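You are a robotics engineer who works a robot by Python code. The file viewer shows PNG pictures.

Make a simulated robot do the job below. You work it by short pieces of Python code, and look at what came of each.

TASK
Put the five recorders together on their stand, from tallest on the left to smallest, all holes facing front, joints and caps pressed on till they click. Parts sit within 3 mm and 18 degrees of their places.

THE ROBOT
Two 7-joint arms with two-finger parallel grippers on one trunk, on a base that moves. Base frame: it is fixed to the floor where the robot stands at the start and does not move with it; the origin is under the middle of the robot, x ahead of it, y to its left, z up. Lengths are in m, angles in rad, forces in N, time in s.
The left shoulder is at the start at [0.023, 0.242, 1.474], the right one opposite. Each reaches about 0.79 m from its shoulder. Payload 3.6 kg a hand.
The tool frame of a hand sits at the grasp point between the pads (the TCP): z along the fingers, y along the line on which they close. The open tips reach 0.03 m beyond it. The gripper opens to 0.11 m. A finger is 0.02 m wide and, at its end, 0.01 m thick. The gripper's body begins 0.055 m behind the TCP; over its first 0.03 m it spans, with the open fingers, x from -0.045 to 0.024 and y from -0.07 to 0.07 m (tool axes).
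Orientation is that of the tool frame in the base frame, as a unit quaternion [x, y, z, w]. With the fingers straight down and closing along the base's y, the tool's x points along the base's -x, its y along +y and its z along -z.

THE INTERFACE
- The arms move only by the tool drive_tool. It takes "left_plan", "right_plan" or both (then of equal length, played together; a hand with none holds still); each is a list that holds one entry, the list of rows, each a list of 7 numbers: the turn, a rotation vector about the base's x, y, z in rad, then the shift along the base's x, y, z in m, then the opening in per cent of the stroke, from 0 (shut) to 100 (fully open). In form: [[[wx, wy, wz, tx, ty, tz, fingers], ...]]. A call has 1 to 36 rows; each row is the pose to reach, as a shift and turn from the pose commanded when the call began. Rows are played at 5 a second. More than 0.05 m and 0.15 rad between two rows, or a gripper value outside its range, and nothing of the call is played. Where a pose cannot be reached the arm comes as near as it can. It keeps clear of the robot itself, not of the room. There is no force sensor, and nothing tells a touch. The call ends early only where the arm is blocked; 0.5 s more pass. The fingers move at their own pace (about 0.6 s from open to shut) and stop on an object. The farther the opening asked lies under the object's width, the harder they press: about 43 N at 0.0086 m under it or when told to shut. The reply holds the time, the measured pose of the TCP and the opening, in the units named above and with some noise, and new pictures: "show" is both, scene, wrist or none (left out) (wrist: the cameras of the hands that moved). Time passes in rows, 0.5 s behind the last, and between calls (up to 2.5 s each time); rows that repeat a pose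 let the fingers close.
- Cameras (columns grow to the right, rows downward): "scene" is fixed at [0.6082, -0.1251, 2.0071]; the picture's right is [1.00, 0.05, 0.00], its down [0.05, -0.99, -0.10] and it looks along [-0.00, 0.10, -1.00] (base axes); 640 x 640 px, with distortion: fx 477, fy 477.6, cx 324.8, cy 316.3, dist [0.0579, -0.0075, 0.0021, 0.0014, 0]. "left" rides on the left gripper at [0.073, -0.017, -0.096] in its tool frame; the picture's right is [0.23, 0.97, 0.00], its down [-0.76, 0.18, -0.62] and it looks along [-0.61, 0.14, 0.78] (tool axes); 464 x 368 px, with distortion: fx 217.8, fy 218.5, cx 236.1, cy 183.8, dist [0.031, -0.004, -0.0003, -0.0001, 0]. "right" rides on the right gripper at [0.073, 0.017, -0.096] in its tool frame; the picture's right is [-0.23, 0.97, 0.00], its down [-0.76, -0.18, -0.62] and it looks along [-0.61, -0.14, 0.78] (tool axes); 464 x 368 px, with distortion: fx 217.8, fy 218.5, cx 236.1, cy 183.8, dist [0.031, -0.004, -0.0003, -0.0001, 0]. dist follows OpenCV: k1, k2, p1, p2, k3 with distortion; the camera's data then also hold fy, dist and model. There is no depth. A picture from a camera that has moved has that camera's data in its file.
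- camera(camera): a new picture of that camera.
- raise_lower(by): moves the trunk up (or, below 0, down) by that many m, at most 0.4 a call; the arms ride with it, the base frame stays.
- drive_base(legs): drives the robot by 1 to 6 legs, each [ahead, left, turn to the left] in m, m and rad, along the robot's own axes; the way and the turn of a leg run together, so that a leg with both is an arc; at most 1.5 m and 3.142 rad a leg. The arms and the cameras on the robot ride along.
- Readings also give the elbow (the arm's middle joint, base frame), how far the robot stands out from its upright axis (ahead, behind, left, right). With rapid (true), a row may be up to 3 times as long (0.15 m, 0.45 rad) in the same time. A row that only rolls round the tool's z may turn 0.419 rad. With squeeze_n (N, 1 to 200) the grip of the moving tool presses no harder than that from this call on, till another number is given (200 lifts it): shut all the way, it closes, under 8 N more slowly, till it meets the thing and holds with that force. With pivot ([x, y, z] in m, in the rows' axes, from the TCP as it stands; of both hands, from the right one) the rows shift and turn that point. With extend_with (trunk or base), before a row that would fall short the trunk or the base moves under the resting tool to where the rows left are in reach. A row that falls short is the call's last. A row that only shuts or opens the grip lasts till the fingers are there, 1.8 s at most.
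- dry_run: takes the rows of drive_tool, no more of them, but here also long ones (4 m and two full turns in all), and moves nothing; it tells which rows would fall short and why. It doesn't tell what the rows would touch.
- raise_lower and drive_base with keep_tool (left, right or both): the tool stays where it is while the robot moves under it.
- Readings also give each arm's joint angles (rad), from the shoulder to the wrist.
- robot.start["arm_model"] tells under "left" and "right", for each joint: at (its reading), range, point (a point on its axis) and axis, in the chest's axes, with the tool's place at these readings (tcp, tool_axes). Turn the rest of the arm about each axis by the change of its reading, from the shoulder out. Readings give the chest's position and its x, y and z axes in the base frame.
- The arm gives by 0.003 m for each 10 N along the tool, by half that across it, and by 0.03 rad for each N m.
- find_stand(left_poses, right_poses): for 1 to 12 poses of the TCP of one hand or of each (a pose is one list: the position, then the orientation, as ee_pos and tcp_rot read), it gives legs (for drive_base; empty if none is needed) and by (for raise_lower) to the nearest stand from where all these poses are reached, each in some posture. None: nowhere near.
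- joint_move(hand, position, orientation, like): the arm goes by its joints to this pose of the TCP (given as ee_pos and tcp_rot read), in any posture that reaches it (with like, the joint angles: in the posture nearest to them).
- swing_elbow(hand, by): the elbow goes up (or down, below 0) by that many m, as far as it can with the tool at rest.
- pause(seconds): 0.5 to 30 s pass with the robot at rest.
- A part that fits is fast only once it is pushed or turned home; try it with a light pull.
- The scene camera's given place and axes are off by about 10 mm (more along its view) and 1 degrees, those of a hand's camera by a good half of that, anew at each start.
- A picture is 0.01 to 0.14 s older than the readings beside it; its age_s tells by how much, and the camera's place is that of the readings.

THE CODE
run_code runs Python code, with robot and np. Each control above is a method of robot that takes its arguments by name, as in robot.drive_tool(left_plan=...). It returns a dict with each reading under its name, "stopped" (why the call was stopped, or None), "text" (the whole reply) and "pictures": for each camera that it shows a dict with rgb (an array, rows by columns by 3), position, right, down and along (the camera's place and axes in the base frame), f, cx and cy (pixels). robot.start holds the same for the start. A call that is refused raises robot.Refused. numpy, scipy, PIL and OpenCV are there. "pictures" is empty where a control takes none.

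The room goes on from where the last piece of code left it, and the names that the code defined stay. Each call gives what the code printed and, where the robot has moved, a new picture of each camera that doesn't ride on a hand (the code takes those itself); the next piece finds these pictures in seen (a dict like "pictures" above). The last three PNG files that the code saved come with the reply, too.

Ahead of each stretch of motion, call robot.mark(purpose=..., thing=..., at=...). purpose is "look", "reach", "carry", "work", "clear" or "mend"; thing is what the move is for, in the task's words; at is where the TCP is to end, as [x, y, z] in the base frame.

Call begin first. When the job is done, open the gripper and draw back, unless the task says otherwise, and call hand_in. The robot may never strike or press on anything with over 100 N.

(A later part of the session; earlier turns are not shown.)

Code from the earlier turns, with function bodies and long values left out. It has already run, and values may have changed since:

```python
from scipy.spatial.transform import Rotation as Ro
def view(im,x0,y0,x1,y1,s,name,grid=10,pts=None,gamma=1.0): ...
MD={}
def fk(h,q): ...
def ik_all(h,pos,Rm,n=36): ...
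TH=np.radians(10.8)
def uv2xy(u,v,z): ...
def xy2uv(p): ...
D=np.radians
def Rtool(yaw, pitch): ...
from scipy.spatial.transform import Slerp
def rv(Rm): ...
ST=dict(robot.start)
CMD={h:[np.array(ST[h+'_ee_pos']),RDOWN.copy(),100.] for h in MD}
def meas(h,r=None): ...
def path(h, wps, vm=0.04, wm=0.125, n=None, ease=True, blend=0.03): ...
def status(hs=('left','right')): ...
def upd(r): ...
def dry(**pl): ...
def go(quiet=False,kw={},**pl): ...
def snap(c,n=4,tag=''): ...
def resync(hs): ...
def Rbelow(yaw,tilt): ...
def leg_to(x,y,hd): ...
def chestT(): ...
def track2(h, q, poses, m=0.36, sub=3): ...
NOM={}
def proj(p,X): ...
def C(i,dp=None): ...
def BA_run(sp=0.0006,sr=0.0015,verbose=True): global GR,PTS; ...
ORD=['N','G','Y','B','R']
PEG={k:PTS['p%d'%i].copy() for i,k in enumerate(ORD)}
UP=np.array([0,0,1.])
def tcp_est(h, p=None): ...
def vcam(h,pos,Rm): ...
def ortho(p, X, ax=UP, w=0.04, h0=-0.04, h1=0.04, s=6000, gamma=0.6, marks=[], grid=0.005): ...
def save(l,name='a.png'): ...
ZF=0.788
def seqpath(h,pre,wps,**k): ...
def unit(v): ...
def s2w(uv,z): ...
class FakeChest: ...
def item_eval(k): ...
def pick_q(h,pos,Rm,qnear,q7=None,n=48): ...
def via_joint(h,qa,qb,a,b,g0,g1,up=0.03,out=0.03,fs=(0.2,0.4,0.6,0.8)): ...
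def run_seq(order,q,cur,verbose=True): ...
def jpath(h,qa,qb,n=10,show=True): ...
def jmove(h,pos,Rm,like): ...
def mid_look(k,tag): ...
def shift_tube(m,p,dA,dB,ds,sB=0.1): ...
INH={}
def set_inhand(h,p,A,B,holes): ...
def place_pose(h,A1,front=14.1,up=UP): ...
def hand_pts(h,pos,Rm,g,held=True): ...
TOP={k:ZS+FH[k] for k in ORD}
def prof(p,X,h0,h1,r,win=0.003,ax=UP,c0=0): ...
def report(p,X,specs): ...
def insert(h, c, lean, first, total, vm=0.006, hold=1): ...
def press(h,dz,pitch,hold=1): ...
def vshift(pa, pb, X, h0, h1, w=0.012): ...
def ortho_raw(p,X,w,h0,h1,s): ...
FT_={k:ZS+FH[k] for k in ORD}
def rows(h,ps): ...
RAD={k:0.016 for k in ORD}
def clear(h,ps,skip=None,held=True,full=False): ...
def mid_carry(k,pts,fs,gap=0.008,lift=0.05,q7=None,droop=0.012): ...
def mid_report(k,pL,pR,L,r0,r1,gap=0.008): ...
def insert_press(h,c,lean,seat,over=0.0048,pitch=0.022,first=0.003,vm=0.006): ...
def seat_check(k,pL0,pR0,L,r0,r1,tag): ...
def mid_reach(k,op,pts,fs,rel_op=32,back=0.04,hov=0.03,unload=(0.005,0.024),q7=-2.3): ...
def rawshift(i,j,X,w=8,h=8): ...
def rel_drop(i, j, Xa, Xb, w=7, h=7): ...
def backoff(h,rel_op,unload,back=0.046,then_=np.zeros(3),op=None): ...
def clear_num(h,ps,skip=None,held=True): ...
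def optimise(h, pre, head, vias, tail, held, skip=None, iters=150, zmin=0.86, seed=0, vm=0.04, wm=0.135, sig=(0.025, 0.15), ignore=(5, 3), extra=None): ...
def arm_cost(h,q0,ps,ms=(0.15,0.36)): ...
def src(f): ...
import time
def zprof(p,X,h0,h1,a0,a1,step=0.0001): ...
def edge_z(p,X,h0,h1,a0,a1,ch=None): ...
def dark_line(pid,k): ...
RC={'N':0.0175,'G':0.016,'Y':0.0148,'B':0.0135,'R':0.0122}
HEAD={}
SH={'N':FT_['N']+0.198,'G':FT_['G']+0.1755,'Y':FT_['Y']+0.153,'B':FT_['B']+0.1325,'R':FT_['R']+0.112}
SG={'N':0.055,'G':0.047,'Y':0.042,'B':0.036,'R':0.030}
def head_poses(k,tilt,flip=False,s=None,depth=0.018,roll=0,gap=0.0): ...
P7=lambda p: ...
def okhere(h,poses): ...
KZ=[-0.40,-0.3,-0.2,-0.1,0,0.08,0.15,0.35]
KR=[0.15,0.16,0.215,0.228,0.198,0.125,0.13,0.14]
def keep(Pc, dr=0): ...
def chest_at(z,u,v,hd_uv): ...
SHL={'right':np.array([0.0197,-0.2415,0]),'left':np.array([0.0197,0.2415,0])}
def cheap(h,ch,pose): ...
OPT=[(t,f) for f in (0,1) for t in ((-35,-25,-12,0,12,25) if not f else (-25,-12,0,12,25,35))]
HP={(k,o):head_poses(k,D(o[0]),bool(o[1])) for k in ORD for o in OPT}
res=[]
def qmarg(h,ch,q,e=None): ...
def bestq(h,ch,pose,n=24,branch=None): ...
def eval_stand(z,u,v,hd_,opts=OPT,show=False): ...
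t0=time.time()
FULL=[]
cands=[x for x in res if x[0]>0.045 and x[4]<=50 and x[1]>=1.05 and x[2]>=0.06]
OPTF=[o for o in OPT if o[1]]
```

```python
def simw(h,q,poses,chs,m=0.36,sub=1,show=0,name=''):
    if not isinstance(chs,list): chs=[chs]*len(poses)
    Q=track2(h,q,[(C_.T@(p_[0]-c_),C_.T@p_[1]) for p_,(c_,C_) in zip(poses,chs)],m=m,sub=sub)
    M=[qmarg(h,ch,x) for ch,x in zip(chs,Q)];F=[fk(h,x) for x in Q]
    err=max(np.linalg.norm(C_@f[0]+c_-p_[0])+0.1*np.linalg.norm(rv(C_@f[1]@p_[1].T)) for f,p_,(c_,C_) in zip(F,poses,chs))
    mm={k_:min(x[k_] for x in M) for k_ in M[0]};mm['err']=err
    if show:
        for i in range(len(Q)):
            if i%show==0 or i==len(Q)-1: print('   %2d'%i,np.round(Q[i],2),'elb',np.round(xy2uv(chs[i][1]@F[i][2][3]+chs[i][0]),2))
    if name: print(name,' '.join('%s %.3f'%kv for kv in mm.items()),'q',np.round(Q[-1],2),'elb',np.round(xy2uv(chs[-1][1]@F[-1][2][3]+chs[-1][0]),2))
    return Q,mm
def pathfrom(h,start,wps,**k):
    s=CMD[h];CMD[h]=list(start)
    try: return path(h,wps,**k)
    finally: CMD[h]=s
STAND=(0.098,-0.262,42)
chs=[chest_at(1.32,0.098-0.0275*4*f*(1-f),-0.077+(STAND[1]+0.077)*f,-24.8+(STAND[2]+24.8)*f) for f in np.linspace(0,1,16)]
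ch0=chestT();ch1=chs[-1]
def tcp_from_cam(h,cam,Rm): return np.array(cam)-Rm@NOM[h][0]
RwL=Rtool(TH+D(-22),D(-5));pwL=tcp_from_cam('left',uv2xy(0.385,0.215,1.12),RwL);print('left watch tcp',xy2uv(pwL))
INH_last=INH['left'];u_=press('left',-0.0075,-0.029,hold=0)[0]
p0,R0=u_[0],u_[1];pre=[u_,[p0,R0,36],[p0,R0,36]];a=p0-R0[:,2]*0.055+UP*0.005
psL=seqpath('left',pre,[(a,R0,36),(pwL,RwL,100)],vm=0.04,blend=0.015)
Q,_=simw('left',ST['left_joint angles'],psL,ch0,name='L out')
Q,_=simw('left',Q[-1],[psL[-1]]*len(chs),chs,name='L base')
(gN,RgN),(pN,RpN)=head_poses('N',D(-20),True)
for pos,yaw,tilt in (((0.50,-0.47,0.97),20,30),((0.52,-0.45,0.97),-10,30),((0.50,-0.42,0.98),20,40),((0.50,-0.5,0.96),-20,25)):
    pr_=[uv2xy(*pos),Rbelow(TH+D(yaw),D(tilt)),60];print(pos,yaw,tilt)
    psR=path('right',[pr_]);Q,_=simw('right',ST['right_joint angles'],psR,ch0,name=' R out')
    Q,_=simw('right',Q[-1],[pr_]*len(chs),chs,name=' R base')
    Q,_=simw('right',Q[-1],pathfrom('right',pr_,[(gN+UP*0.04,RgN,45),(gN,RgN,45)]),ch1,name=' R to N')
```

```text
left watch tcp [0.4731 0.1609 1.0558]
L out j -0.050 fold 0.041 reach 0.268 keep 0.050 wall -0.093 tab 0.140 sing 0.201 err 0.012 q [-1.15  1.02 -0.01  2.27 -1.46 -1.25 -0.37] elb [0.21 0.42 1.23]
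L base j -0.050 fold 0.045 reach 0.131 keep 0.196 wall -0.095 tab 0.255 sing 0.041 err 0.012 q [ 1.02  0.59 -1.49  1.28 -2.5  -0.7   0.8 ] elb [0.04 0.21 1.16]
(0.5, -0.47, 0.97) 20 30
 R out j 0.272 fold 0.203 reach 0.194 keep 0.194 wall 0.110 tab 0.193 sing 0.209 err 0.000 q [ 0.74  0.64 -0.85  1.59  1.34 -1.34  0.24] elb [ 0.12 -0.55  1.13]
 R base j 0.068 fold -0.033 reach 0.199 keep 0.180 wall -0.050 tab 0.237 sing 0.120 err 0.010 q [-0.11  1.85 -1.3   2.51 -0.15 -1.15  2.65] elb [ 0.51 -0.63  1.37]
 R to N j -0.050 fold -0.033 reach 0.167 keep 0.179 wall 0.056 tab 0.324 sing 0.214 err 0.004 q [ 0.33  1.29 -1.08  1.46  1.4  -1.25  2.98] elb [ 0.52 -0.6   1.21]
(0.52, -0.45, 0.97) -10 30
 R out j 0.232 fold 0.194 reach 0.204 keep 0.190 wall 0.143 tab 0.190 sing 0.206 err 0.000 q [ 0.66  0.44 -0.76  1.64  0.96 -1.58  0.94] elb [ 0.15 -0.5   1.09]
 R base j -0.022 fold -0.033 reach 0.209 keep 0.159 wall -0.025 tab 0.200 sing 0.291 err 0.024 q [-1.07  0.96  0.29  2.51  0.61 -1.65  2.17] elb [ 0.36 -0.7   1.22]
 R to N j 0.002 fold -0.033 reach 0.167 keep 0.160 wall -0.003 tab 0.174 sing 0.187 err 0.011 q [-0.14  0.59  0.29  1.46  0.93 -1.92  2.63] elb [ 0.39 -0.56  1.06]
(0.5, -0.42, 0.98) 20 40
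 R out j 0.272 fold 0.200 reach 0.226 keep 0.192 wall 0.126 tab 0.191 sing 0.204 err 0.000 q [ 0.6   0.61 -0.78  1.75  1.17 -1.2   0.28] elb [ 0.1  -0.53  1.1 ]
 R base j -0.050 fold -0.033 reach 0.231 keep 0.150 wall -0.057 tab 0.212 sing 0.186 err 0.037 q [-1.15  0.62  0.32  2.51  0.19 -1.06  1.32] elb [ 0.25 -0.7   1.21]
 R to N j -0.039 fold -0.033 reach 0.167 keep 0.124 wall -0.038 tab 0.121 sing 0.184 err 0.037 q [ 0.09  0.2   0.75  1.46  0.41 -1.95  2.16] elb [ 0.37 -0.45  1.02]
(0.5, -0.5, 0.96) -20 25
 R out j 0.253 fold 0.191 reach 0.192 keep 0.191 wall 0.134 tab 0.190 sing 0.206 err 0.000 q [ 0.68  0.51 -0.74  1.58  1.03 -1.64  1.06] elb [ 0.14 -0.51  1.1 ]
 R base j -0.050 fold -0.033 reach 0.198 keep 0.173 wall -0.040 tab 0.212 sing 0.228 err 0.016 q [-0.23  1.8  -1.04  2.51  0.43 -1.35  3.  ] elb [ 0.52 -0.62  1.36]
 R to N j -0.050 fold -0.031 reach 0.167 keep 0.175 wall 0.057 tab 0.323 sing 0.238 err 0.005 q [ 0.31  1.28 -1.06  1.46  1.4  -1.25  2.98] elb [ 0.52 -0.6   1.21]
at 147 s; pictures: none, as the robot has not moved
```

```python
for pos,yaw,tilt in (((0.56,-0.50,0.89),0,35),((0.57,-0.47,0.90),15,35),((0.55,-0.50,0.89),-25,30),((0.58,-0.46,0.90),-10,40)):
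    pr_=[uv2xy(*pos),Rbelow(TH+D(yaw),D(tilt)),50];print(pos,yaw,tilt)
    psR=path('right',[pr_]);Q,_=simw('right',ST['right_joint angles'],psR,ch0,name=' R out')
    Q,_=simw('right',Q[-1],[pr_]*len(chs),chs,name=' R base')
    Q,_=simw('right',Q[-1],pathfrom('right',pr_,[(gN+UP*0.04,RgN,45),(gN,RgN,45)]),ch1,name=' R to N')
for pos,yaw,pit in (((0.455,0.01,0.935),3,15),((0.44,0.09,0.96),-10,10),((0.45,0.14,0.97),-20,5)):
    pl_=[uv2xy(*pos),Rtool(TH+D(yaw),D(pit)),60];print(pos,yaw,pit)
    psL=seqpath('left',pre,[(a,R0,36),pl_],vm=0.04,blend=0.015)
    Q,_=simw('left',ST['left_joint angles'],psL,ch0,name='L out')
    Q,_=simw('left',Q[-1],[psL[-1]]*len(chs),chs,name='L base')
    Q,_=simw('left',Q[-1],pathfrom('left',pl_,[(pwL,RwL,100)]),ch1,name='L watch')
```

```text
(0.56, -0.5, 0.89) 0 35
 R out j 0.208 fold 0.208 reach 0.107 keep 0.189 wall 0.147 tab 0.190 sing 0.181 err 0.000 q [ 0.69  0.37 -0.74  1.15  0.93 -1.02  0.28] elb [ 0.17 -0.48  1.09]
 R base j -0.002 fold 0.075 reach 0.114 keep 0.192 wall -0.040 tab 0.194 sing 0.180 err 0.000 q [-1.01  0.69  0.3   2.19  0.27 -1.02  1.56] elb [ 0.29 -0.69  1.18]
 R to N j 0.012 fold 0.077 reach 0.167 keep 0.179 wall -0.032 tab 0.136 sing 0.177 err 0.000 q [-0.02  0.34  0.56  1.46  0.64 -1.98  2.37] elb [ 0.37 -0.5   1.03]
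(0.57, -0.47, 0.9) 15 35
 R out j 0.208 fold 0.212 reach 0.099 keep 0.188 wall 0.148 tab 0.191 sing 0.184 err 0.000 q [ 0.75  0.37 -0.81  1.12  1.17 -1.03 -0.02] elb [ 0.18 -0.49  1.1 ]
 R base j -0.019 fold 0.073 reach 0.107 keep 0.192 wall -0.035 tab 0.208 sing 0.136 err 0.000 q [-1.06  0.85  0.29  2.19  0.28 -0.87  1.43] elb [ 0.33 -0.7   1.21]
 R to N j -0.005 fold 0.074 reach 0.167 keep 0.184 wall -0.025 tab 0.139 sing 0.154 err 0.000 q [-0.03  0.36  0.54  1.46  0.67 -1.98  2.39] elb [ 0.37 -0.51  1.03]
(0.55, -0.5, 0.89) -25 30
 R out j 0.173 fold 0.204 reach 0.116 keep 0.170 wall 0.149 tab 0.179 sing 0.197 err 0.000 q [ 0.65  0.27 -0.65  1.2   0.65 -1.31  0.9 ] elb [ 0.18 -0.45  1.08]
 R base j 0.056 fold 0.063 reach 0.123 keep 0.173 wall -0.016 tab 0.171 sing 0.256 err 0.000 q [-0.83  0.62  0.26  2.22  0.5  -1.51  1.95] elb [ 0.29 -0.67  1.14]
 R to N j 0.068 fold 0.069 reach 0.167 keep 0.204 wall -0.010 tab 0.153 sing 0.178 err 0.000 q [-0.09  0.46  0.42  1.46  0.8  -1.97  2.51] elb [ 0.38 -0.53  1.04]
(0.58, -0.46, 0.9) -10 40
 R out j 0.161 fold 0.206 reach 0.122 keep 0.162 wall 0.150 tab 0.174 sing 0.184 err 0.000 q [ 0.6   0.23 -0.64  1.23  0.58 -1.05  0.58] elb [ 0.17 -0.44  1.07]
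 R base j 0.094 fold 0.067 reach 0.129 keep 0.165 wall 0.020 tab 0.158 sing 0.192 err 0.000 q [-0.72  0.44  0.25  2.21  0.22 -1.32  1.54] elb [ 0.25 -0.64  1.1 ]
 R to N j 0.103 fold 0.071 reach 0.167 keep 0.142 wall 0.027 tab 0.124 sing 0.186 err 0.000 q [ 0.08  0.22  0.72  1.46  0.44 -1.96  2.19] elb [ 0.37 -0.46  1.02]
(0.455, 0.01, 0.935) 3 15
L out j 0.158 fold 0.115 reach 0.268 keep 0.035 wall 0.088 tab 0.140 sing 0.220 err 0.000 q [-0.53  0.25 -0.53  2.06 -1.1  -1.24 -1.22] elb [0.13 0.24 1.05]
L base j 0.158 fold 0.116 reach 0.202 keep 0.031 wall 0.087 tab 0.155 sing 0.041 err 0.000 q [ 0.38  0.33 -1.11  1.63 -0.53 -0.46 -1.87] elb [-0.    0.08  1.03]
L watch j 0.206 fold 0.260 reach 0.131 keep 0.155 wall 0.172 tab 0.247 sing -0.071 err 0.000 q [ 0.67  0.46 -0.84  1.28 -0.69  0.71 -2.08] elb [0.02 0.16 1.09]
(0.44, 0.09, 0.96) -10 10
L out j 0.073 fold 0.075 reach 0.268 keep 0.049 wall -0.025 tab 0.140 sing 0.205 err 0.000 q [-0.78  0.64 -0.42  2.19 -1.25 -1.12 -0.92] elb [0.15 0.36 1.13]
L base j 0.073 fold 0.073 reach 0.188 keep 0.096 wall -0.027 tab 0.207 sing -0.074 err 0.000 q [ 0.47  0.51 -0.99  1.56 -1.06  0.1  -1.52] elb [-0.02  0.13  1.06]
L watch j 0.211 fold 0.292 reach 0.131 keep 0.191 wall 0.196 tab 0.243 sing -0.022 err 0.000 q [ 0.59  0.38 -0.65  1.28 -1.    0.8  -1.95] elb [0.03 0.13 1.07]
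(0.45, 0.14, 0.97) -20 5
L out j 0.027 fold 0.082 reach 0.268 keep 0.052 wall -0.072 tab 0.140 sing 0.195 err 0.000 q [-0.92  0.9  -0.31  2.12 -1.44 -1.15 -0.52] elb [0.2  0.4  1.18]
L base j 0.030 fold 0.096 reach 0.129 keep 0.174 wall -0.075 tab 0.235 sing 0.023 err 0.000 q [ 0.97  0.58 -1.63  1.27 -2.4  -0.6   0.6 ] elb [0.03 0.2  1.15]
L watch j 0.106 fold 0.378 reach 0.131 keep 0.232 wall 0.115 tab 0.262 sing 0.080 err 0.000 q [ 1.08  0.59 -1.59  1.28 -2.37 -0.73  0.74] elb [0.04 0.21 1.17]
at 147 s; pictures: none, as the robot has not moved
```

```python
HT={'N':(-15,1),'G':(-20,1),'Y':(-22,1),'B':(0,0),'R':(-12,1)}
CAPS={k:np.array(PTS['c'+k]) for k in 'NGRB'};CAPS['Y']=np.array([0.862,-0.50,0.818])
HL={k:np.linalg.norm(HEAD[k]['B']-HEAD[k]['A']) for k in ORD}
def rough(st,q,start,verbose=True,ct=36):
    ch=chest_at(1.32,*st);cur=start;tot=[]
    def run(name,wps):
        nonlocal q,cur
        ps=pathfrom('right',cur,wps);Q,mm=simw('right',q,ps,ch,name=('%-7s n%2d'%(name,len(ps))) if verbose else '');q=Q[-1];cur=ps[-1];tot.append(mm)
    for k in ORD:
        (g,Rg),(p,Rp)=head_poses(k,D(HT[k][0]),bool(HT[k][1]))
        run(k+' pick',([] if k=='N' else [(uv2xy(0.52,-0.38,max(0.98,cur[0][2])),Slerp([0,1],Ro.from_matrix([cur[1],Rg]))(0.5).as_matrix(),45)])+[(g+UP*0.05,Rg,45),(g,Rg,45)])
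        run(k+' place',[(g+UP*0.06,Rg,0),(p+UP*0.05+uv2xy(0,-0.05,0)-uv2xy(0,0,0),Rp,0),(p,Rp,0),(p-Rp[:,2]*0.05,Rp,0)])
    for k in ORD:
        Rg=Rbelow(TH+D(10),D(ct));g=CAPS[k]-UP*0.012-Rg[:,2]*0.015;Rp=Rbelow(TH+D(55),D(ct));p=np.r_[PEG[k][:2],SH[k]+HL[k]-0.008]-Rp[:,2]*0.015
        run(k+' cap',[(uv2xy(0.50,-0.36,max(1.05,cur[0][2])),Slerp([0,1],Ro.from_matrix([cur[1],Rg]))(0.5).as_matrix(),45),(g+UP*0.05,Rg,45),(g,Rg,45)])
        run(k+' capon',[(g+UP*0.06,Rg,0),(uv2xy(0.54,-0.33,p[2]+0.03),Rp,0),(p+UP*0.05,Rp,0),(p,Rp,0),(p+UP*0.05,Rp,0)])
    print(st,{k_:round(min(x[k_] for x in tot),3) for k_ in tot[0] if k_!='err'},'err',round(max(x['err'] for x in tot),3))
pr_=[uv2xy(0.58,-0.45,0.90),Rbelow(TH+D(-15),D(42)),50]
for STAND in ((0.098,-0.24,40),):
    chs=[chest_at(1.32,0.098-0.0275*4*f*(1-f),-0.077+(STAND[1]+0.077)*f,-24.8+(STAND[2]+24.8)*f) for f in np.linspace(0,1,16)]
    psR=path('right',[pr_]);Q,_=simw('right',ST['right_joint angles'],psR,ch0,name=' R out')
    Q,_=simw('right',Q[-1],[pr_]*len(chs),chs,name=' R base')
    rough(STAND,Q[-1],pr_)
```

```text
R out j 0.140 fold 0.205 reach 0.128 keep 0.147 wall 0.150 tab 0.163 sing 0.181 err 0.000 q [ 0.55  0.17 -0.58  1.26  0.42 -1.07  0.68] elb [ 0.17 -0.42  1.06]
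 R base j 0.120 fold 0.073 reach 0.135 keep 0.150 wall 0.068 tab 0.143 sing 0.196 err 0.000 q [-0.64  0.32  0.27  2.19  0.16 -1.34  1.47] elb [ 0.23 -0.59  1.08]
N pick  n14 j 0.127 fold 0.077 reach 0.162 keep 0.131 wall 0.075 tab 0.121 sing 0.181 err 0.000 q [ 0.13  0.21  0.82  1.43  0.46 -1.93  2.04] elb [ 0.37 -0.44  1.02]
N place n23 j 0.072 fold 0.069 reach 0.174 keep 0.061 wall 0.245 tab 0.116 sing 0.163 err 0.000 q [ 0.43 -0.04 -1.1   1.57 -0.82 -2.13  2.06] elb [ 0.36 -0.29  1.03]
G pick  n21 j -0.050 fold -0.033 reach 0.147 keep -0.014 wall 0.000 tab 0.125 sing 0.136 err 0.179 q [-0.1   1.08 -0.32  1.35  1.11 -0.85  0.88] elb [ 0.46 -0.6   1.16]
G place n19 j 0.114 fold 0.038 reach 0.159 keep 0.067 wall 0.055 tab 0.121 sing 0.141 err 0.000 q [ 0.2   0.09 -0.99  1.65 -1.12 -1.96  2.12] elb [ 0.33 -0.36  1.01]
Y pick  n20 j 0.087 fold -0.033 reach 0.098 keep 0.008 wall 0.009 tab 0.118 sing 0.189 err 0.074 q [-0.02  0.93 -0.11  1.11  0.98 -1.06  1.3 ] elb [ 0.46 -0.58  1.13]
Y place n20 j 0.165 fold 0.064 reach 0.113 keep 0.066 wall 0.059 tab 0.120 sing 0.200 err 0.000 q [ 0.06  0.24 -0.96  1.7  -1.16 -2.    2.29] elb [ 0.33 -0.43  1.01]
B pick  n19 j 0.034 fold -0.033 reach 0.088 keep 0.033 wall 0.020 tab 0.122 sing 0.203 err 0.066 q [ 0.37  0.9  -0.51  1.06  1.44 -1.4   0.82] elb [ 0.5  -0.52  1.13]
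B place n31 j -0.050 fold 0.010 reach 0.103 keep -0.059 wall 0.143 tab 0.251 sing 0.011 err 0.157 q [ 1.61 -0.4  -2.57  2.14  2.48 -2.78  1.68] elb [ 0.41 -0.11  1.29]
R pick  n28 j -0.050 fold -0.009 reach 0.247 keep -0.059 wall 0.034 tab 0.372 sing 0.017 err 0.123 q [ 0.99  1.55 -2.29  1.85  0.22 -0.48  2.2 ] elb [ 0.5  -0.63  1.29]
R place n19 j -0.050 fold 0.011 reach 0.251 keep 0.058 wall 0.030 tab 0.162 sing 0.049 err 0.015 q [-0.06  0.63 -1.13  1.88 -0.67 -2.36  2.73] elb [ 0.38 -0.53  1.05]
N cap   n13 j 0.057 fold -0.033 reach 0.247 keep 0.050 wall 0.054 tab 0.170 sing 0.128 err 0.036 q [-0.16  1.26 -0.84  1.86  0.07 -0.94  2.21] elb [ 0.47 -0.62  1.2 ]
N capon n24 j -0.050 fold -0.033 reach 0.260 keep 0.207 wall 0.066 tab 0.328 sing -0.072 err 0.172 q [-0.24  2.57  0.24  2.09  0.31  0.12  2.8 ] elb [ 0.47 -0.45  1.56]
G cap   n23 j -0.050 fold -0.033 reach 0.276 keep 0.169 wall 0.057 tab 0.320 sing -0.067 err 0.234 q [ 0.21  1.3  -1.51  2.   -0.07 -1.23  2.65] elb [ 0.49 -0.61  1.21]
G capon n21 j -0.050 fold -0.033 reach 0.289 keep 0.179 wall 0.057 tab 0.334 sing -0.072 err 0.144 q [-0.71  2.41  0.92  2.26  1.63 -1.09  1.63] elb [ 0.55 -0.42  1.48]
Y cap   n24 j 0.021 fold -0.033 reach 0.060 keep 0.137 wall 0.056 tab 0.122 sing 0.054 err 0.125 q [ 0.2   0.45  1.4   0.92  0.83 -1.21 -0.76] elb [ 0.42 -0.49  1.05]
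Y capon n23 j 0.038 fold -0.033 reach 0.078 keep 0.137 wall 0.110 tab 0.122 sing 0.061 err 0.069 q [ 0.8   0.77 -0.49  2.46  1.81 -2.38  1.69] elb [ 0.55 -0.44  1.16]
B cap   n20 j 0.025 fold -0.033 reach 0.185 keep 0.049 wall 0.061 tab 0.116 sing 0.076 err 0.160 q [ 0.12 -0.    1.65  1.54  0.98 -1.53 -0.77] elb [ 0.32 -0.41  1.01]
B capon n19 j 0.033 fold -0.033 reach 0.198 keep 0.060 wall 0.146 tab 0.116 sing 0.076 err 0.066 q [ 0.29  0.64  0.    2.51  1.79 -2.5   1.43] elb [ 0.47 -0.49  1.08]
R cap   n15 j 0.004 fold -0.033 reach 0.245 keep 0.026 wall 0.091 tab 0.128 sing 0.086 err 0.172 q [-0.41 -0.09  0.73  1.85  0.67 -0.96 -0.02] elb [ 0.19 -0.47  1.03]
R capon n14 j 0.057 fold -0.033 reach 0.259 keep 0.078 wall 0.066 tab 0.143 sing 0.180 err 0.052 q [-0.24  0.72  0.37  2.51  1.51 -1.96  0.89] elb [ 0.39 -0.59  1.09]
(0.098, -0.24, 40) {'j': np.float64(-0.05), 'fold': np.float64(-0.033), 'reach': np.float64(0.06), 'keep': np.float64(-0.059), 'wall': np.float64(0.0), 'tab': np.float64(0.116), 'sing': np.float64(-0.072)} err 0.234
at 147 s; pictures: none, as the robot has not moved
```

```python
STAND=(0.09,-0.245,36)
chs=[chest_at(1.32,0.098+(STAND[0]-0.098)*f-0.022*4*f*(1-f),-0.077+(STAND[1]+0.077)*f,-24.8+(STAND[2]+24.8)*f) for f in np.linspace(0,1,16)];ch1=chs[-1]
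INH['left']=INH_last;u_=press('left',-0.0085,-0.027,hold=0)[0];INH['left']=None
p0,R0=u_[0],u_[1];pre=[u_,[p0,R0,36],[p0,R0,36]];a=p0-R0[:,2]*0.05+UP*0.005
pl_=[uv2xy(0.447,0.035,0.945),Rtool(TH+D(0),D(18)),50]
psL=seqpath('left',pre,[(a,R0,36),pl_],vm=0.03,blend=0.015)
Q,_=simw('left',ST['left_joint angles'],psL,ch0,name='L out');clear('left',psL,held=False)
Q,_=simw('left',Q[-1],[psL[-1]]*len(chs),chs,name='L base',show=5)
pr_=[uv2xy(0.58,-0.45,0.90),Rbelow(TH+D(-15),D(42)),50]
psR=path('right',[(uv2xy(0.46,-0.37,0.935),Rbelow(TH+D(35),D(45)),70),pr_]);Q,_=simw('right',ST['right_joint angles'],psR,ch0,name='R out');clear('right',psR,held=False)
Q,_=simw('right',Q[-1],[pr_]*len(chs),chs,name='R base',show=5)
print(len(psL),len(psR));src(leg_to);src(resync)
N_=max(len(psL),len(psR));dry(left=psL+[psL[-1]]*(N_-len(psL)),right=psR+[psR[-1]]*(N_-len(psR)))
```

```text
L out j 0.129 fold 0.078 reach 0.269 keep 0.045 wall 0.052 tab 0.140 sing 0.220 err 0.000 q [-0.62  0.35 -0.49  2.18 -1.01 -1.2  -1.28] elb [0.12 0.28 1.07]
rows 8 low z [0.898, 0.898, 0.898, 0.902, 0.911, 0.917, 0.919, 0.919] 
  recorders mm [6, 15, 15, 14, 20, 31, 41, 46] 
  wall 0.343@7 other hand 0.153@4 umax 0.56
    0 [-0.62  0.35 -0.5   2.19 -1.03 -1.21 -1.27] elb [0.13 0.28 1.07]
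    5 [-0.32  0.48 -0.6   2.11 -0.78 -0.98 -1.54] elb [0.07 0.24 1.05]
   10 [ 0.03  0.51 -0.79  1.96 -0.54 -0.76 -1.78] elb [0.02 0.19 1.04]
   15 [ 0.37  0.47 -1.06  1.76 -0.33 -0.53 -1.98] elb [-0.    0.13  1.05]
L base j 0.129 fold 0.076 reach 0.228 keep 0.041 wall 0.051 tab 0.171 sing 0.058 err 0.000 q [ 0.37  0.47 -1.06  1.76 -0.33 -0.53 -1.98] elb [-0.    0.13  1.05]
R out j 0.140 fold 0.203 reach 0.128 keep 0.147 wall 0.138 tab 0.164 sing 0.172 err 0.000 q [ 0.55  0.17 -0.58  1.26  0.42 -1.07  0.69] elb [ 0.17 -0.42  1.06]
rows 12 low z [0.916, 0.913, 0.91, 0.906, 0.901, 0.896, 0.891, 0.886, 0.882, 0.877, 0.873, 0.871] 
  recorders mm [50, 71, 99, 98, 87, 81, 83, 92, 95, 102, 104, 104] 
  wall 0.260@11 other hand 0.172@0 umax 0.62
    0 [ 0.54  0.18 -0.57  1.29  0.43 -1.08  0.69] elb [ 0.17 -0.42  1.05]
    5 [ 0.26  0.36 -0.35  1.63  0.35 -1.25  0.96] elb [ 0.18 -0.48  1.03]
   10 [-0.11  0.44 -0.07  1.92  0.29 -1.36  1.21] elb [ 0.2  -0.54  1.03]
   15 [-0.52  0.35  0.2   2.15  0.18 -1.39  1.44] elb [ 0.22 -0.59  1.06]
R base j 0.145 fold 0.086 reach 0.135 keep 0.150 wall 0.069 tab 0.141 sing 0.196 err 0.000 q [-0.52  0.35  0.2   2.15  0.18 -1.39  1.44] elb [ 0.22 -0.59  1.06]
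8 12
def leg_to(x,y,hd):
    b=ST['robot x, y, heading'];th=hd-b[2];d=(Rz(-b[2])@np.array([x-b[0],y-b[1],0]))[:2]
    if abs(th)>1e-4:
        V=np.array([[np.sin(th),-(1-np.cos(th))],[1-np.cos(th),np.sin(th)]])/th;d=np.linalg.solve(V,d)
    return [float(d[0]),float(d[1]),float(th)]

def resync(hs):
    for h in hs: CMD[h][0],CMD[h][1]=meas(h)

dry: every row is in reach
at 147 s; pictures: scene
```

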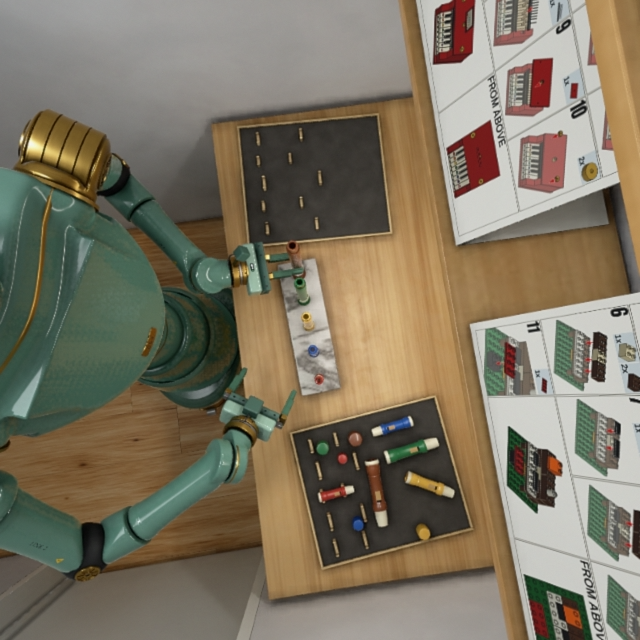

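```python
robot.mark(purpose='clear',thing='brown middle joint',at=pl_[0].tolist())
r=go(left=psL[:2])
pR=snap('right',4,'afterMN');X=np.r_[PEG['N'][:2],FT_['N']]
report(pR,X,[('bulb',-17,-11,13.5),('low',4,11,11.6),('mid',80,95,12.2),('top',135,152,12.6)])
robot.mark(purpose='reach',thing='brown head joint',at=pr_[0].tolist())
r=go(left=psL[3:],right=psR)
pT=snap('right',6,'trayR1');pL=snap('left',4,'afterMN')
save([view(pT['rgb'],0,0,464,300,2,None,grid=40,gamma=0.7),view(pL['rgb'],0,0,464,300,1.4,None,grid=40,gamma=0.7)])
```

```text
left pos [0.5132 0.1034 0.9285] err mm [0.3 0.4 0.8] rot err [-0.     0.003  0.   ] w 0.0403 
   q [-0.361, 0.25, -0.456, 1.977, -0.953, -1.189, -1.33] elbow uv [0.175 0.223 1.028]
t 147.9 base [0.1108, -0.0574, -0.244] chest [0.1309, -0.0629, 1.3196]
pic 107 bulb:[-0.14, 13.52] low:[0.54, 11.67] mid:[0.57, 12.21] top:[0.51, 12.68]
left pos [0.4351 0.1179 0.9462] err mm [ 2.6 -0.2  1.2] rot err [0.001 0.003 0.001] w 0.0548 
   q [-0.618, 0.344, -0.492, 2.187, -1.007, -1.199, -1.29] elbow uv [0.122 0.277 1.07 ]
right pos [ 0.6548 -0.3345  0.8998] err mm [ 0.8 -1.2 -0.2] rot err [-0.001  0.002 -0.002] w 0.0552 
   q [0.55, 0.178, -0.588, 1.267, 0.431, -1.073, 0.691] elbow uv [ 0.167 -0.421  1.058]
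t 151.0 base [0.1108, -0.0574, -0.244] chest [0.1308, -0.0629, 1.3197]
at 151 s; pictures: scene, a.png
```

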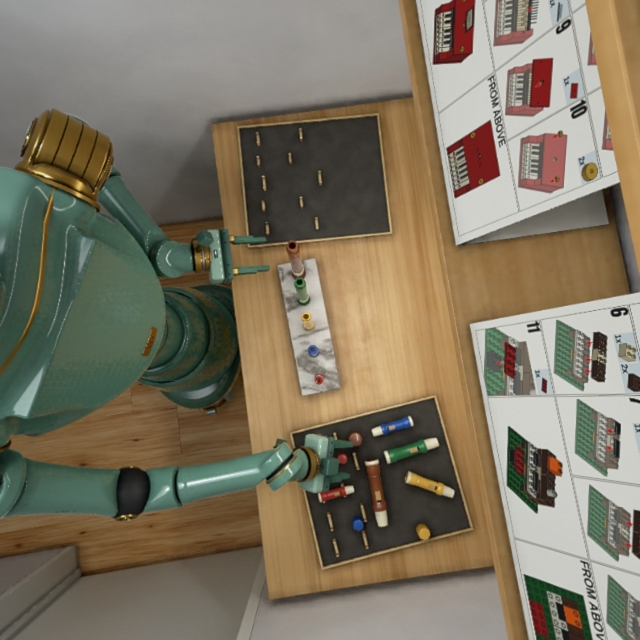

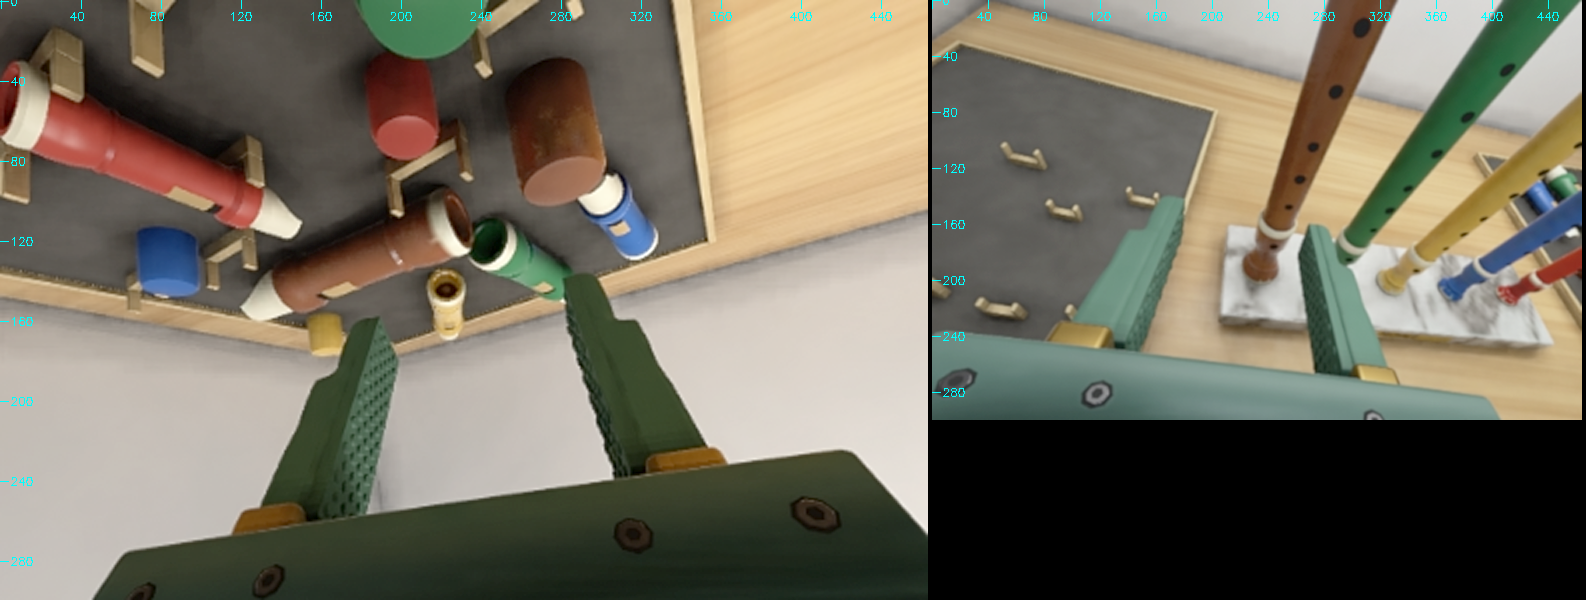

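```python
xy=uv2xy(STAND[0],STAND[1],0);leg=leg_to(xy[0],xy[1],TH+D(STAND[2]));print(leg)
robot.mark(purpose='reach',thing='brown head joint',at=CMD['right'][0].tolist())
r=robot.drive_base(legs=[leg],keep_tool='both');upd(r);print(r['text'])
status(['left','right'])
```

```text
[-0.025636991005668675, -0.17432031825756375, 1.0608140899333462]
time_s: 160.3
left_ee_pos: [0.4292, 0.1263, 0.9444]
left_tcp_rot: [0.804, 0.085, 0.585, -0.062]
left_width: 0.0548
left_joint angles: [0.382, 0.466, -1.066, 1.745, -0.325, -0.529, -1.963]
left_elbow: [-0.0308, 0.1269, 1.048]
right_ee_pos: [0.6571, -0.3245, 0.9008]
right_tcp_rot: [0.027, 0.934, -0.011, 0.356]
right_width: 0.0552
right_joint angles: [-0.508, 0.34, 0.199, 2.147, 0.188, -1.403, 1.421]
right_elbow: [0.3337, -0.5274, 1.0558]
trunk travel left (down, up): [-0.433, 0.33]
robot x, y, heading: [0.1371, -0.2252, 0.828]
stands out: [0.503, 0.309, 0.432, 0.498]
chest position: [0.1488, -0.2084, 1.3195]
chest axes: [[0.6726, 0.7379, -0.055], [-0.739, 0.6737, 0.0001], [0.0371, 0.0406, 0.9985]]
left pos [0.4292 0.1263 0.9444] err mm [-3.3  8.2 -0.6] rot err [ 0.001 -0.001  0.022] w 0.0548 
   q [0.382, 0.466, -1.066, 1.745, -0.325, -0.529, -1.963] elbow uv [-0.006  0.13   1.048]
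right pos [ 0.6571 -0.3245  0.9008] err mm [3.1 8.8 0.8] rot err [-0.001  0.005  0.015] w 0.0552 
   q [-0.508, 0.34, 0.199, 2.147, 0.188, -1.403, 1.421] elbow uv [ 0.229 -0.581  1.056]
t 160.3 base [0.1371, -0.2252, 0.828] chest [0.1488, -0.2084, 1.3195]
at 160 s; pictures: scene
```

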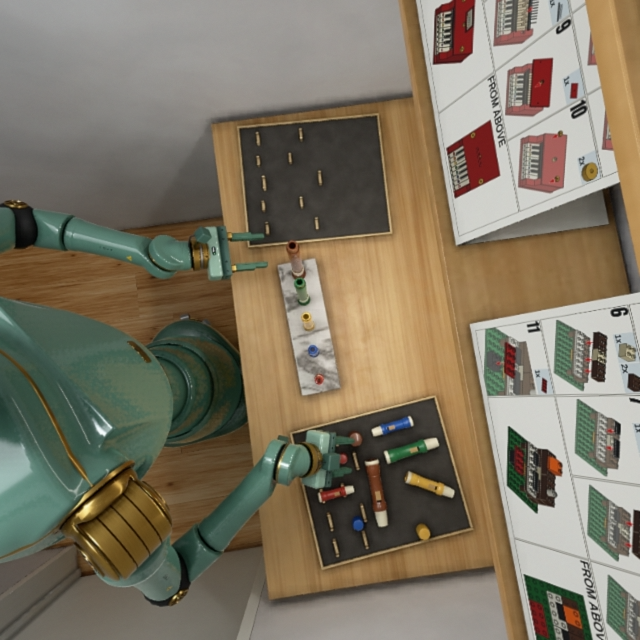

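```python
def resync_avg(hs,n=6):
    acc={h:[] for h in hs}
    for i in range(n):
        r_=robot.camera(camera='scene')
        try:
            upd(r_)
        except Exception as e: pass
        for h in hs: acc[h].append(meas(h))
    for h in hs:
        CMD[h][0]=np.mean([a[0] for a in acc[h]],0);CMD[h][1]=Ro.from_matrix([a[1] for a in acc[h]]).mean().as_matrix()
        print(h,np.std([a[0] for a in acc[h]],0)*1e3)
resync_avg(['left','right'])
pT2=snap('right',6,'trayR2')
def circ(c_,ax,r_,n=40):
    ax=unit(ax);e1=unit(np.cross(ax,[0.3,0.5,0.81]));e2=np.cross(ax,e1);t=np.arange(n)*2*np.pi/n
    return c_+r_*(np.cos(t)[:,None]*e1+np.sin(t)[:,None]*e2)
def overlay(pid,box,sc,pts,gamma=0.7):
    p=C(pid);im=view(p['rgb'],*box,sc,None,grid=20,gamma=gamma)
    for P in pts:
        for uv in proj(p,np.atleast_2d(P)):
            x,y=int(round((uv[0]+0.5-box[0])*sc)),int(round((uv[1]+0.5-box[1])*sc))
            if 0<=x<im.shape[1]-1 and 0<=y<im.shape[0]-1: im[y:y+2,x:x+2]=(255,0,255)
    return im
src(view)
CR={'N':0.0168,'G':0.0153,'Y':0.014,'B':0.013,'R':0.0118}
pts=[circ(HEAD[k]['A'],HEAD[k]['B']-HEAD[k]['A'],RC[k]) for k in ORD]+[np.linspace(HEAD[k]['A'],HEAD[k]['B'],12) for k in ORD]+[circ(CAPS[k],UP,CR[k]) for k in ORD]
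save(overlay(pT2['id'],(0,0,350,200),4,pts))
```

```text
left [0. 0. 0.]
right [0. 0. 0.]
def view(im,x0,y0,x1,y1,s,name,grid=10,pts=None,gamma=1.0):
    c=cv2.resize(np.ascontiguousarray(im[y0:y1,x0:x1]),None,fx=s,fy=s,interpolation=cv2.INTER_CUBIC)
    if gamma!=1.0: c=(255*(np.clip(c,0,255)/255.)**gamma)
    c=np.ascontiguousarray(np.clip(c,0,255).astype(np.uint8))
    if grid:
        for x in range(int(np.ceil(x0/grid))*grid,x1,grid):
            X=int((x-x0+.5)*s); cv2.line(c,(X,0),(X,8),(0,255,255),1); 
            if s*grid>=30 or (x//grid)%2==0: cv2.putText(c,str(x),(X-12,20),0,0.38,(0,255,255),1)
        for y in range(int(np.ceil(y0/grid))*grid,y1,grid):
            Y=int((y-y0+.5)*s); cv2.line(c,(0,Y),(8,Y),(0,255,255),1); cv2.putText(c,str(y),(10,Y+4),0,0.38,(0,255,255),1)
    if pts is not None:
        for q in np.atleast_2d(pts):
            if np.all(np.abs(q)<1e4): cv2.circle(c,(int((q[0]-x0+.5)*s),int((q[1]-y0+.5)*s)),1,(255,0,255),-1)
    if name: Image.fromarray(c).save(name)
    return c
at 160 s; pictures: a.png
```

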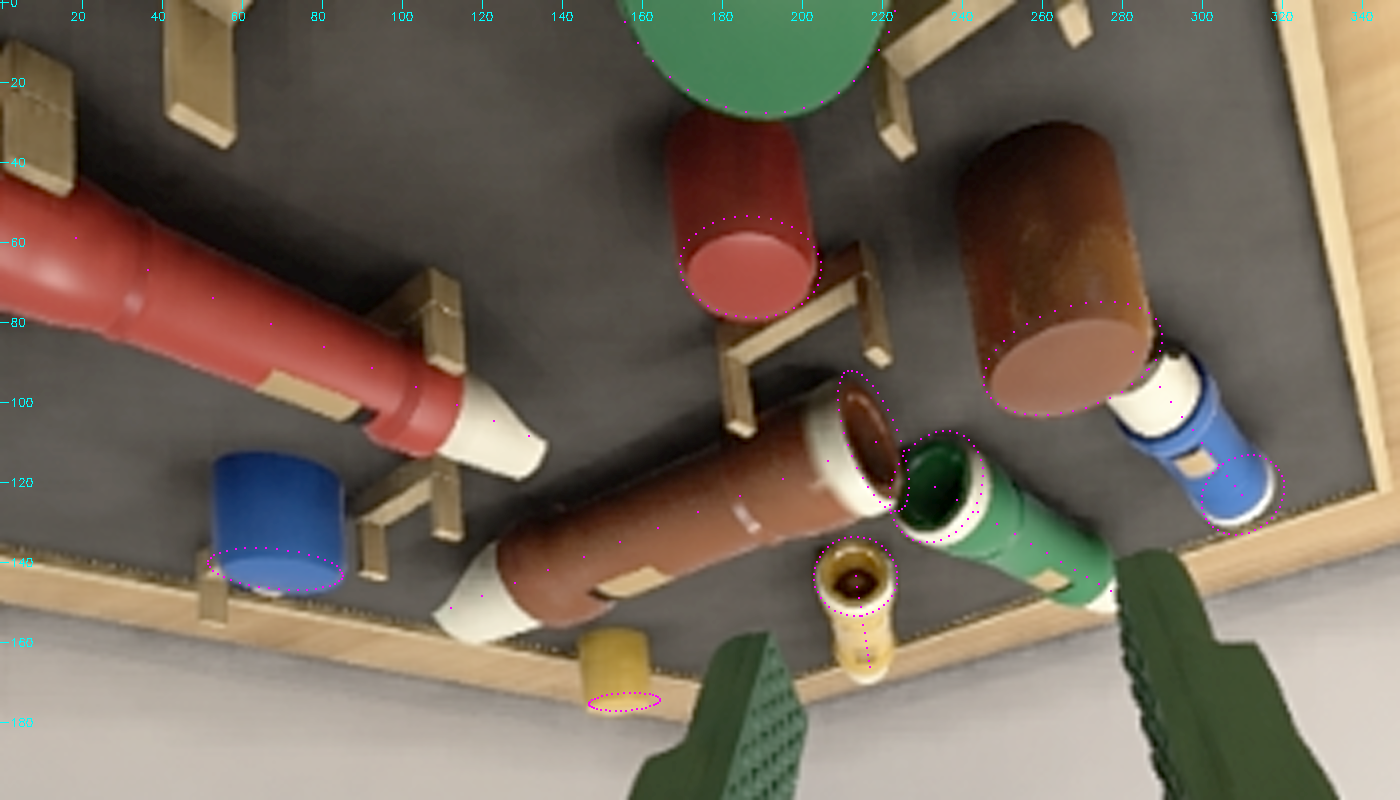

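```python
RC={'N':0.0165,'G':0.0152,'Y':0.014,'B':0.0127,'R':0.0115}
for k in 'NGYB': HEAD[k]['A'][2]=HEAD[k]['B'][2]=ZF+RC[k]
def boxd(P,lo,hi): return np.linalg.norm(np.maximum(0,np.maximum(np.array(lo)-P,P-np.array(hi))),axis=1)
def hand_dist(h,pose,P,w=0.03):
    L=(P-pose[0])@pose[1];cy=NOM[h][0][1]
    d=[boxd(L,(-0.045,-0.06,-0.088),(0.024,0.06,-0.055)),boxd(L,(-0.012,w/2,-0.055),(0.012,w/2+0.018,0.03)),boxd(L,(-0.012,-w/2-0.018,-0.055),(0.012,-w/2,0.03)),
       boxd(L,(0.05,cy-0.025,-0.131),(0.098,cy+0.025,-0.084)),np.hypot(np.maximum(0,np.hypot(L[:,0],L[:,1])-0.05),np.maximum(0,np.maximum(-0.25-L[:,2],L[:,2]+0.088)))]
    return np.min(d,axis=0)
def sight(cam,X,k,pose=None,h='right',tops=None):
    P=cam+(X-cam)*np.linspace(0.02,0.95,80)[:,None];tops=tops or TOP
    dr=min(np.hypot(np.maximum(0,np.linalg.norm(P[:,:2]-PEG[j][:2],axis=1)-RAD[j]),np.maximum(0,P[:,2]-tops[j])).min() for j in ORD if j!=k)
    return round(dr,3),(round(hand_dist(h,pose,P).min(),3) if pose else None)
def watch(camuv,yaw,pit): 
    Rm=Rtool(TH+D(yaw),D(pit));return [tcp_from_cam('left',uv2xy(*camuv),Rm),Rm,50]
def wreport(wp,k,z,pose,tops=None):
    X=np.r_[PEG[k][:2],z];vc=vcam('left',wp[0],wp[1]);cam=vc['position'];d=X-cam
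    Pl,_=hand_pts('left',*wp,held=False)
    print(k,'range %.2f dir %.0f el %.0f'%(np.linalg.norm(d),np.degrees(np.arctan2(d[1],d[0])-TH),np.degrees(np.arcsin(d[2]/np.linalg.norm(d)))),'px',np.round(proj(vc,np.array([X-UP*0.04,X,X+UP*0.08]))).astype(int).tolist(),'sight',sight(cam,X,k,pose,tops=tops),'hands %.3f'%hand_dist('right',pose,Pl).min(),'rec %.3f'%clear_num('left',[wp],held=False)[0,1])
HT={'N':(-15,1),'G':(-20,1),'Y':(-22,1),'B':(0,0),'R':(-12,1)}
wN=watch((0.385,0.215,1.10),-25,-8)
tops=dict(TOP)
for k in ORD:
    (g,Rg),(p,Rp)=head_poses(k,D(HT[k][0]),bool(HT[k][1]),gap=0.025)
    wreport(wN,k,SH[k]+0.015,(p,Rp),tops);tops[k]=SH[k]+HL[k]
ch1=chestT()
psL=path('left',[wN]);Q,_=simw('left',ST['left_joint angles'],psL,ch1,name='L',show=3);clear('left',psL,held=False)
SG['N']=0.056
(gN,RgN),_=head_poses('N',D(-15),True,depth=0.020)
psR=path('right',[(gN+UP*0.04,RgN,46)]);Q,_=simw('right',ST['right_joint angles'],psR,ch1,name='R',show=3);clear('right',psR,held=False)
```

```text
N range 0.25 dir -52 el -4 px [[322, 141], [339, 102], [384, -2]] sight (np.float64(0.07), np.float64(0.026)) hands 0.068 rec 0.100
G range 0.32 dir -59 el -9 px [[346, 163], [361, 133], [400, 58]] sight (np.float64(0.015), np.float64(0.026)) hands 0.115 rec 0.100
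Y range 0.38 dir -64 el -12 px [[362, 178], [376, 154], [411, 96]] sight (np.float64(0.011), np.float64(0.023)) hands 0.181 rec 0.100
B range 0.45 dir -67 el -13 px [[376, 188], [389, 168], [419, 121]] sight (np.float64(0.01), np.float64(0.025)) hands 0.250 rec 0.100
R range 0.52 dir -70 el -15 px [[386, 197], [398, 179], [426, 139]] sight (np.float64(0.008), np.float64(0.016)) hands 0.318 rec 0.100
    0 [ 0.4   0.49 -1.05  1.73 -0.36 -0.44 -1.96] elb [-0.01  0.14  1.05]
    3 [ 0.46  0.54 -0.87  1.55 -0.56  0.24 -2.04] elb [-0.01  0.16  1.07]
    6 [ 0.58  0.49 -0.79  1.28 -0.61  0.77 -2.23] elb [0.03 0.17 1.08]
L j 0.209 fold 0.227 reach 0.133 keep 0.172 wall 0.158 tab 0.242 sing -0.075 err 0.000 q [ 0.58  0.49 -0.79  1.28 -0.61  0.77 -2.23] elb [0.03 0.17 1.08]
rows 7 low z [0.924, 0.934, 0.946, 0.95, 0.952, 0.954, 0.955] 
  recorders mm [46, 49, 57, 69, 82, 94, 100] 
  wall 0.152@6 other hand 0.360@0 umax 0.52
    0 [-0.48  0.32  0.22  2.14  0.21 -1.44  1.44] elb [ 0.23 -0.57  1.05]
    3 [-0.31  0.2   0.36  2.03  0.32 -1.66  1.57] elb [ 0.25 -0.52  1.02]
    6 [-0.1   0.13  0.53  1.88  0.39 -1.86  1.72] elb [ 0.28 -0.47  1.01]
    9 [ 0.11  0.12  0.71  1.68  0.41 -2.01  1.88] elb [ 0.33 -0.43  1.01]
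   12 [ 0.26  0.16  0.83  1.5   0.4  -2.08  2.02] elb [ 0.38 -0.42  1.02]
R j 0.122 fold 0.092 reach 0.175 keep 0.127 wall 0.082 tab 0.120 sing 0.190 err 0.000 q [ 0.26  0.16  0.83  1.5   0.4  -2.08  2.02] elb [ 0.38 -0.42  1.02]
rows 13 low z [0.87, 0.866, 0.861, 0.857, 0.853, 0.85, 0.846, 0.843, 0.84, 0.838, 0.835, 0.833, 0.832] 
  recorders mm [96, 97, 96, 85, 74, 70, 75, 87, 106, 115, 131, 147, 154] 
  wall 0.206@12 other hand 0.345@2 umax 0.72
at 160 s; pictures: none, as the robot has not moved
```

```python
psL=path('left',[wN],n=len(psR));r=dry(left=psL,right=psR)
def head_look(k,tag,w=0.035):
    p=snap('right',6,tag);m=HEAD[k];print('pic',p['id'],(tcp_est('right',p)[0]-CMD['right'][0])*1e3)
    save([view(p['rgb'],60,0,420,270,2.5,None,grid=20,gamma=0.7),ortho(C(p),m['A'],m['B']-m['A'],w=w,h0=-0.02,h1=HL[k]+0.01,s=5200)]);return p
if 'every row is in reach' in r['text']:
    robot.mark(purpose='reach',thing='brown head joint',at=gN.tolist())
    r=go(left=psL,right=psR)
    pR=head_look('N','preHN');pL=snap('left',6,'watchN')
    save([view(pL['rgb'],0,0,464,300,2,None,grid=40,gamma=0.7),ortho(C(pL),np.r_[PEG['N'][:2],SH['N']],w=0.025,h0=-0.03,h1=0.04,s=8000)],'b.png')
```

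```text
dry: every row is in reach
left pos [0.4345 0.2398 1.0423] err mm [-1.2 -1.2  1. ] rot err [-0.001 -0.    -0.001] w 0.0548 
   q [0.581, 0.501, -0.798, 1.286, -0.59, 0.764, -2.238] elbow uv [0.029 0.173 1.085]
right pos [ 0.7464 -0.3969  0.8621] err mm [ 0.4 -0.9 -1.7] rot err [ 0.002 -0.001  0.003] w 0.0513 
   q [0.26, 0.159, 0.831, 1.489, 0.401, -2.075, 2.016] elbow uv [ 0.375 -0.422  1.027]
t 163.4 base [0.1371, -0.2252, 0.828] chest [0.1488, -0.2084, 1.3198]
pic 111 [-0.0708 -0.2827 -1.348 ]
at 163 s; pictures: scene, a.png, b.png
```

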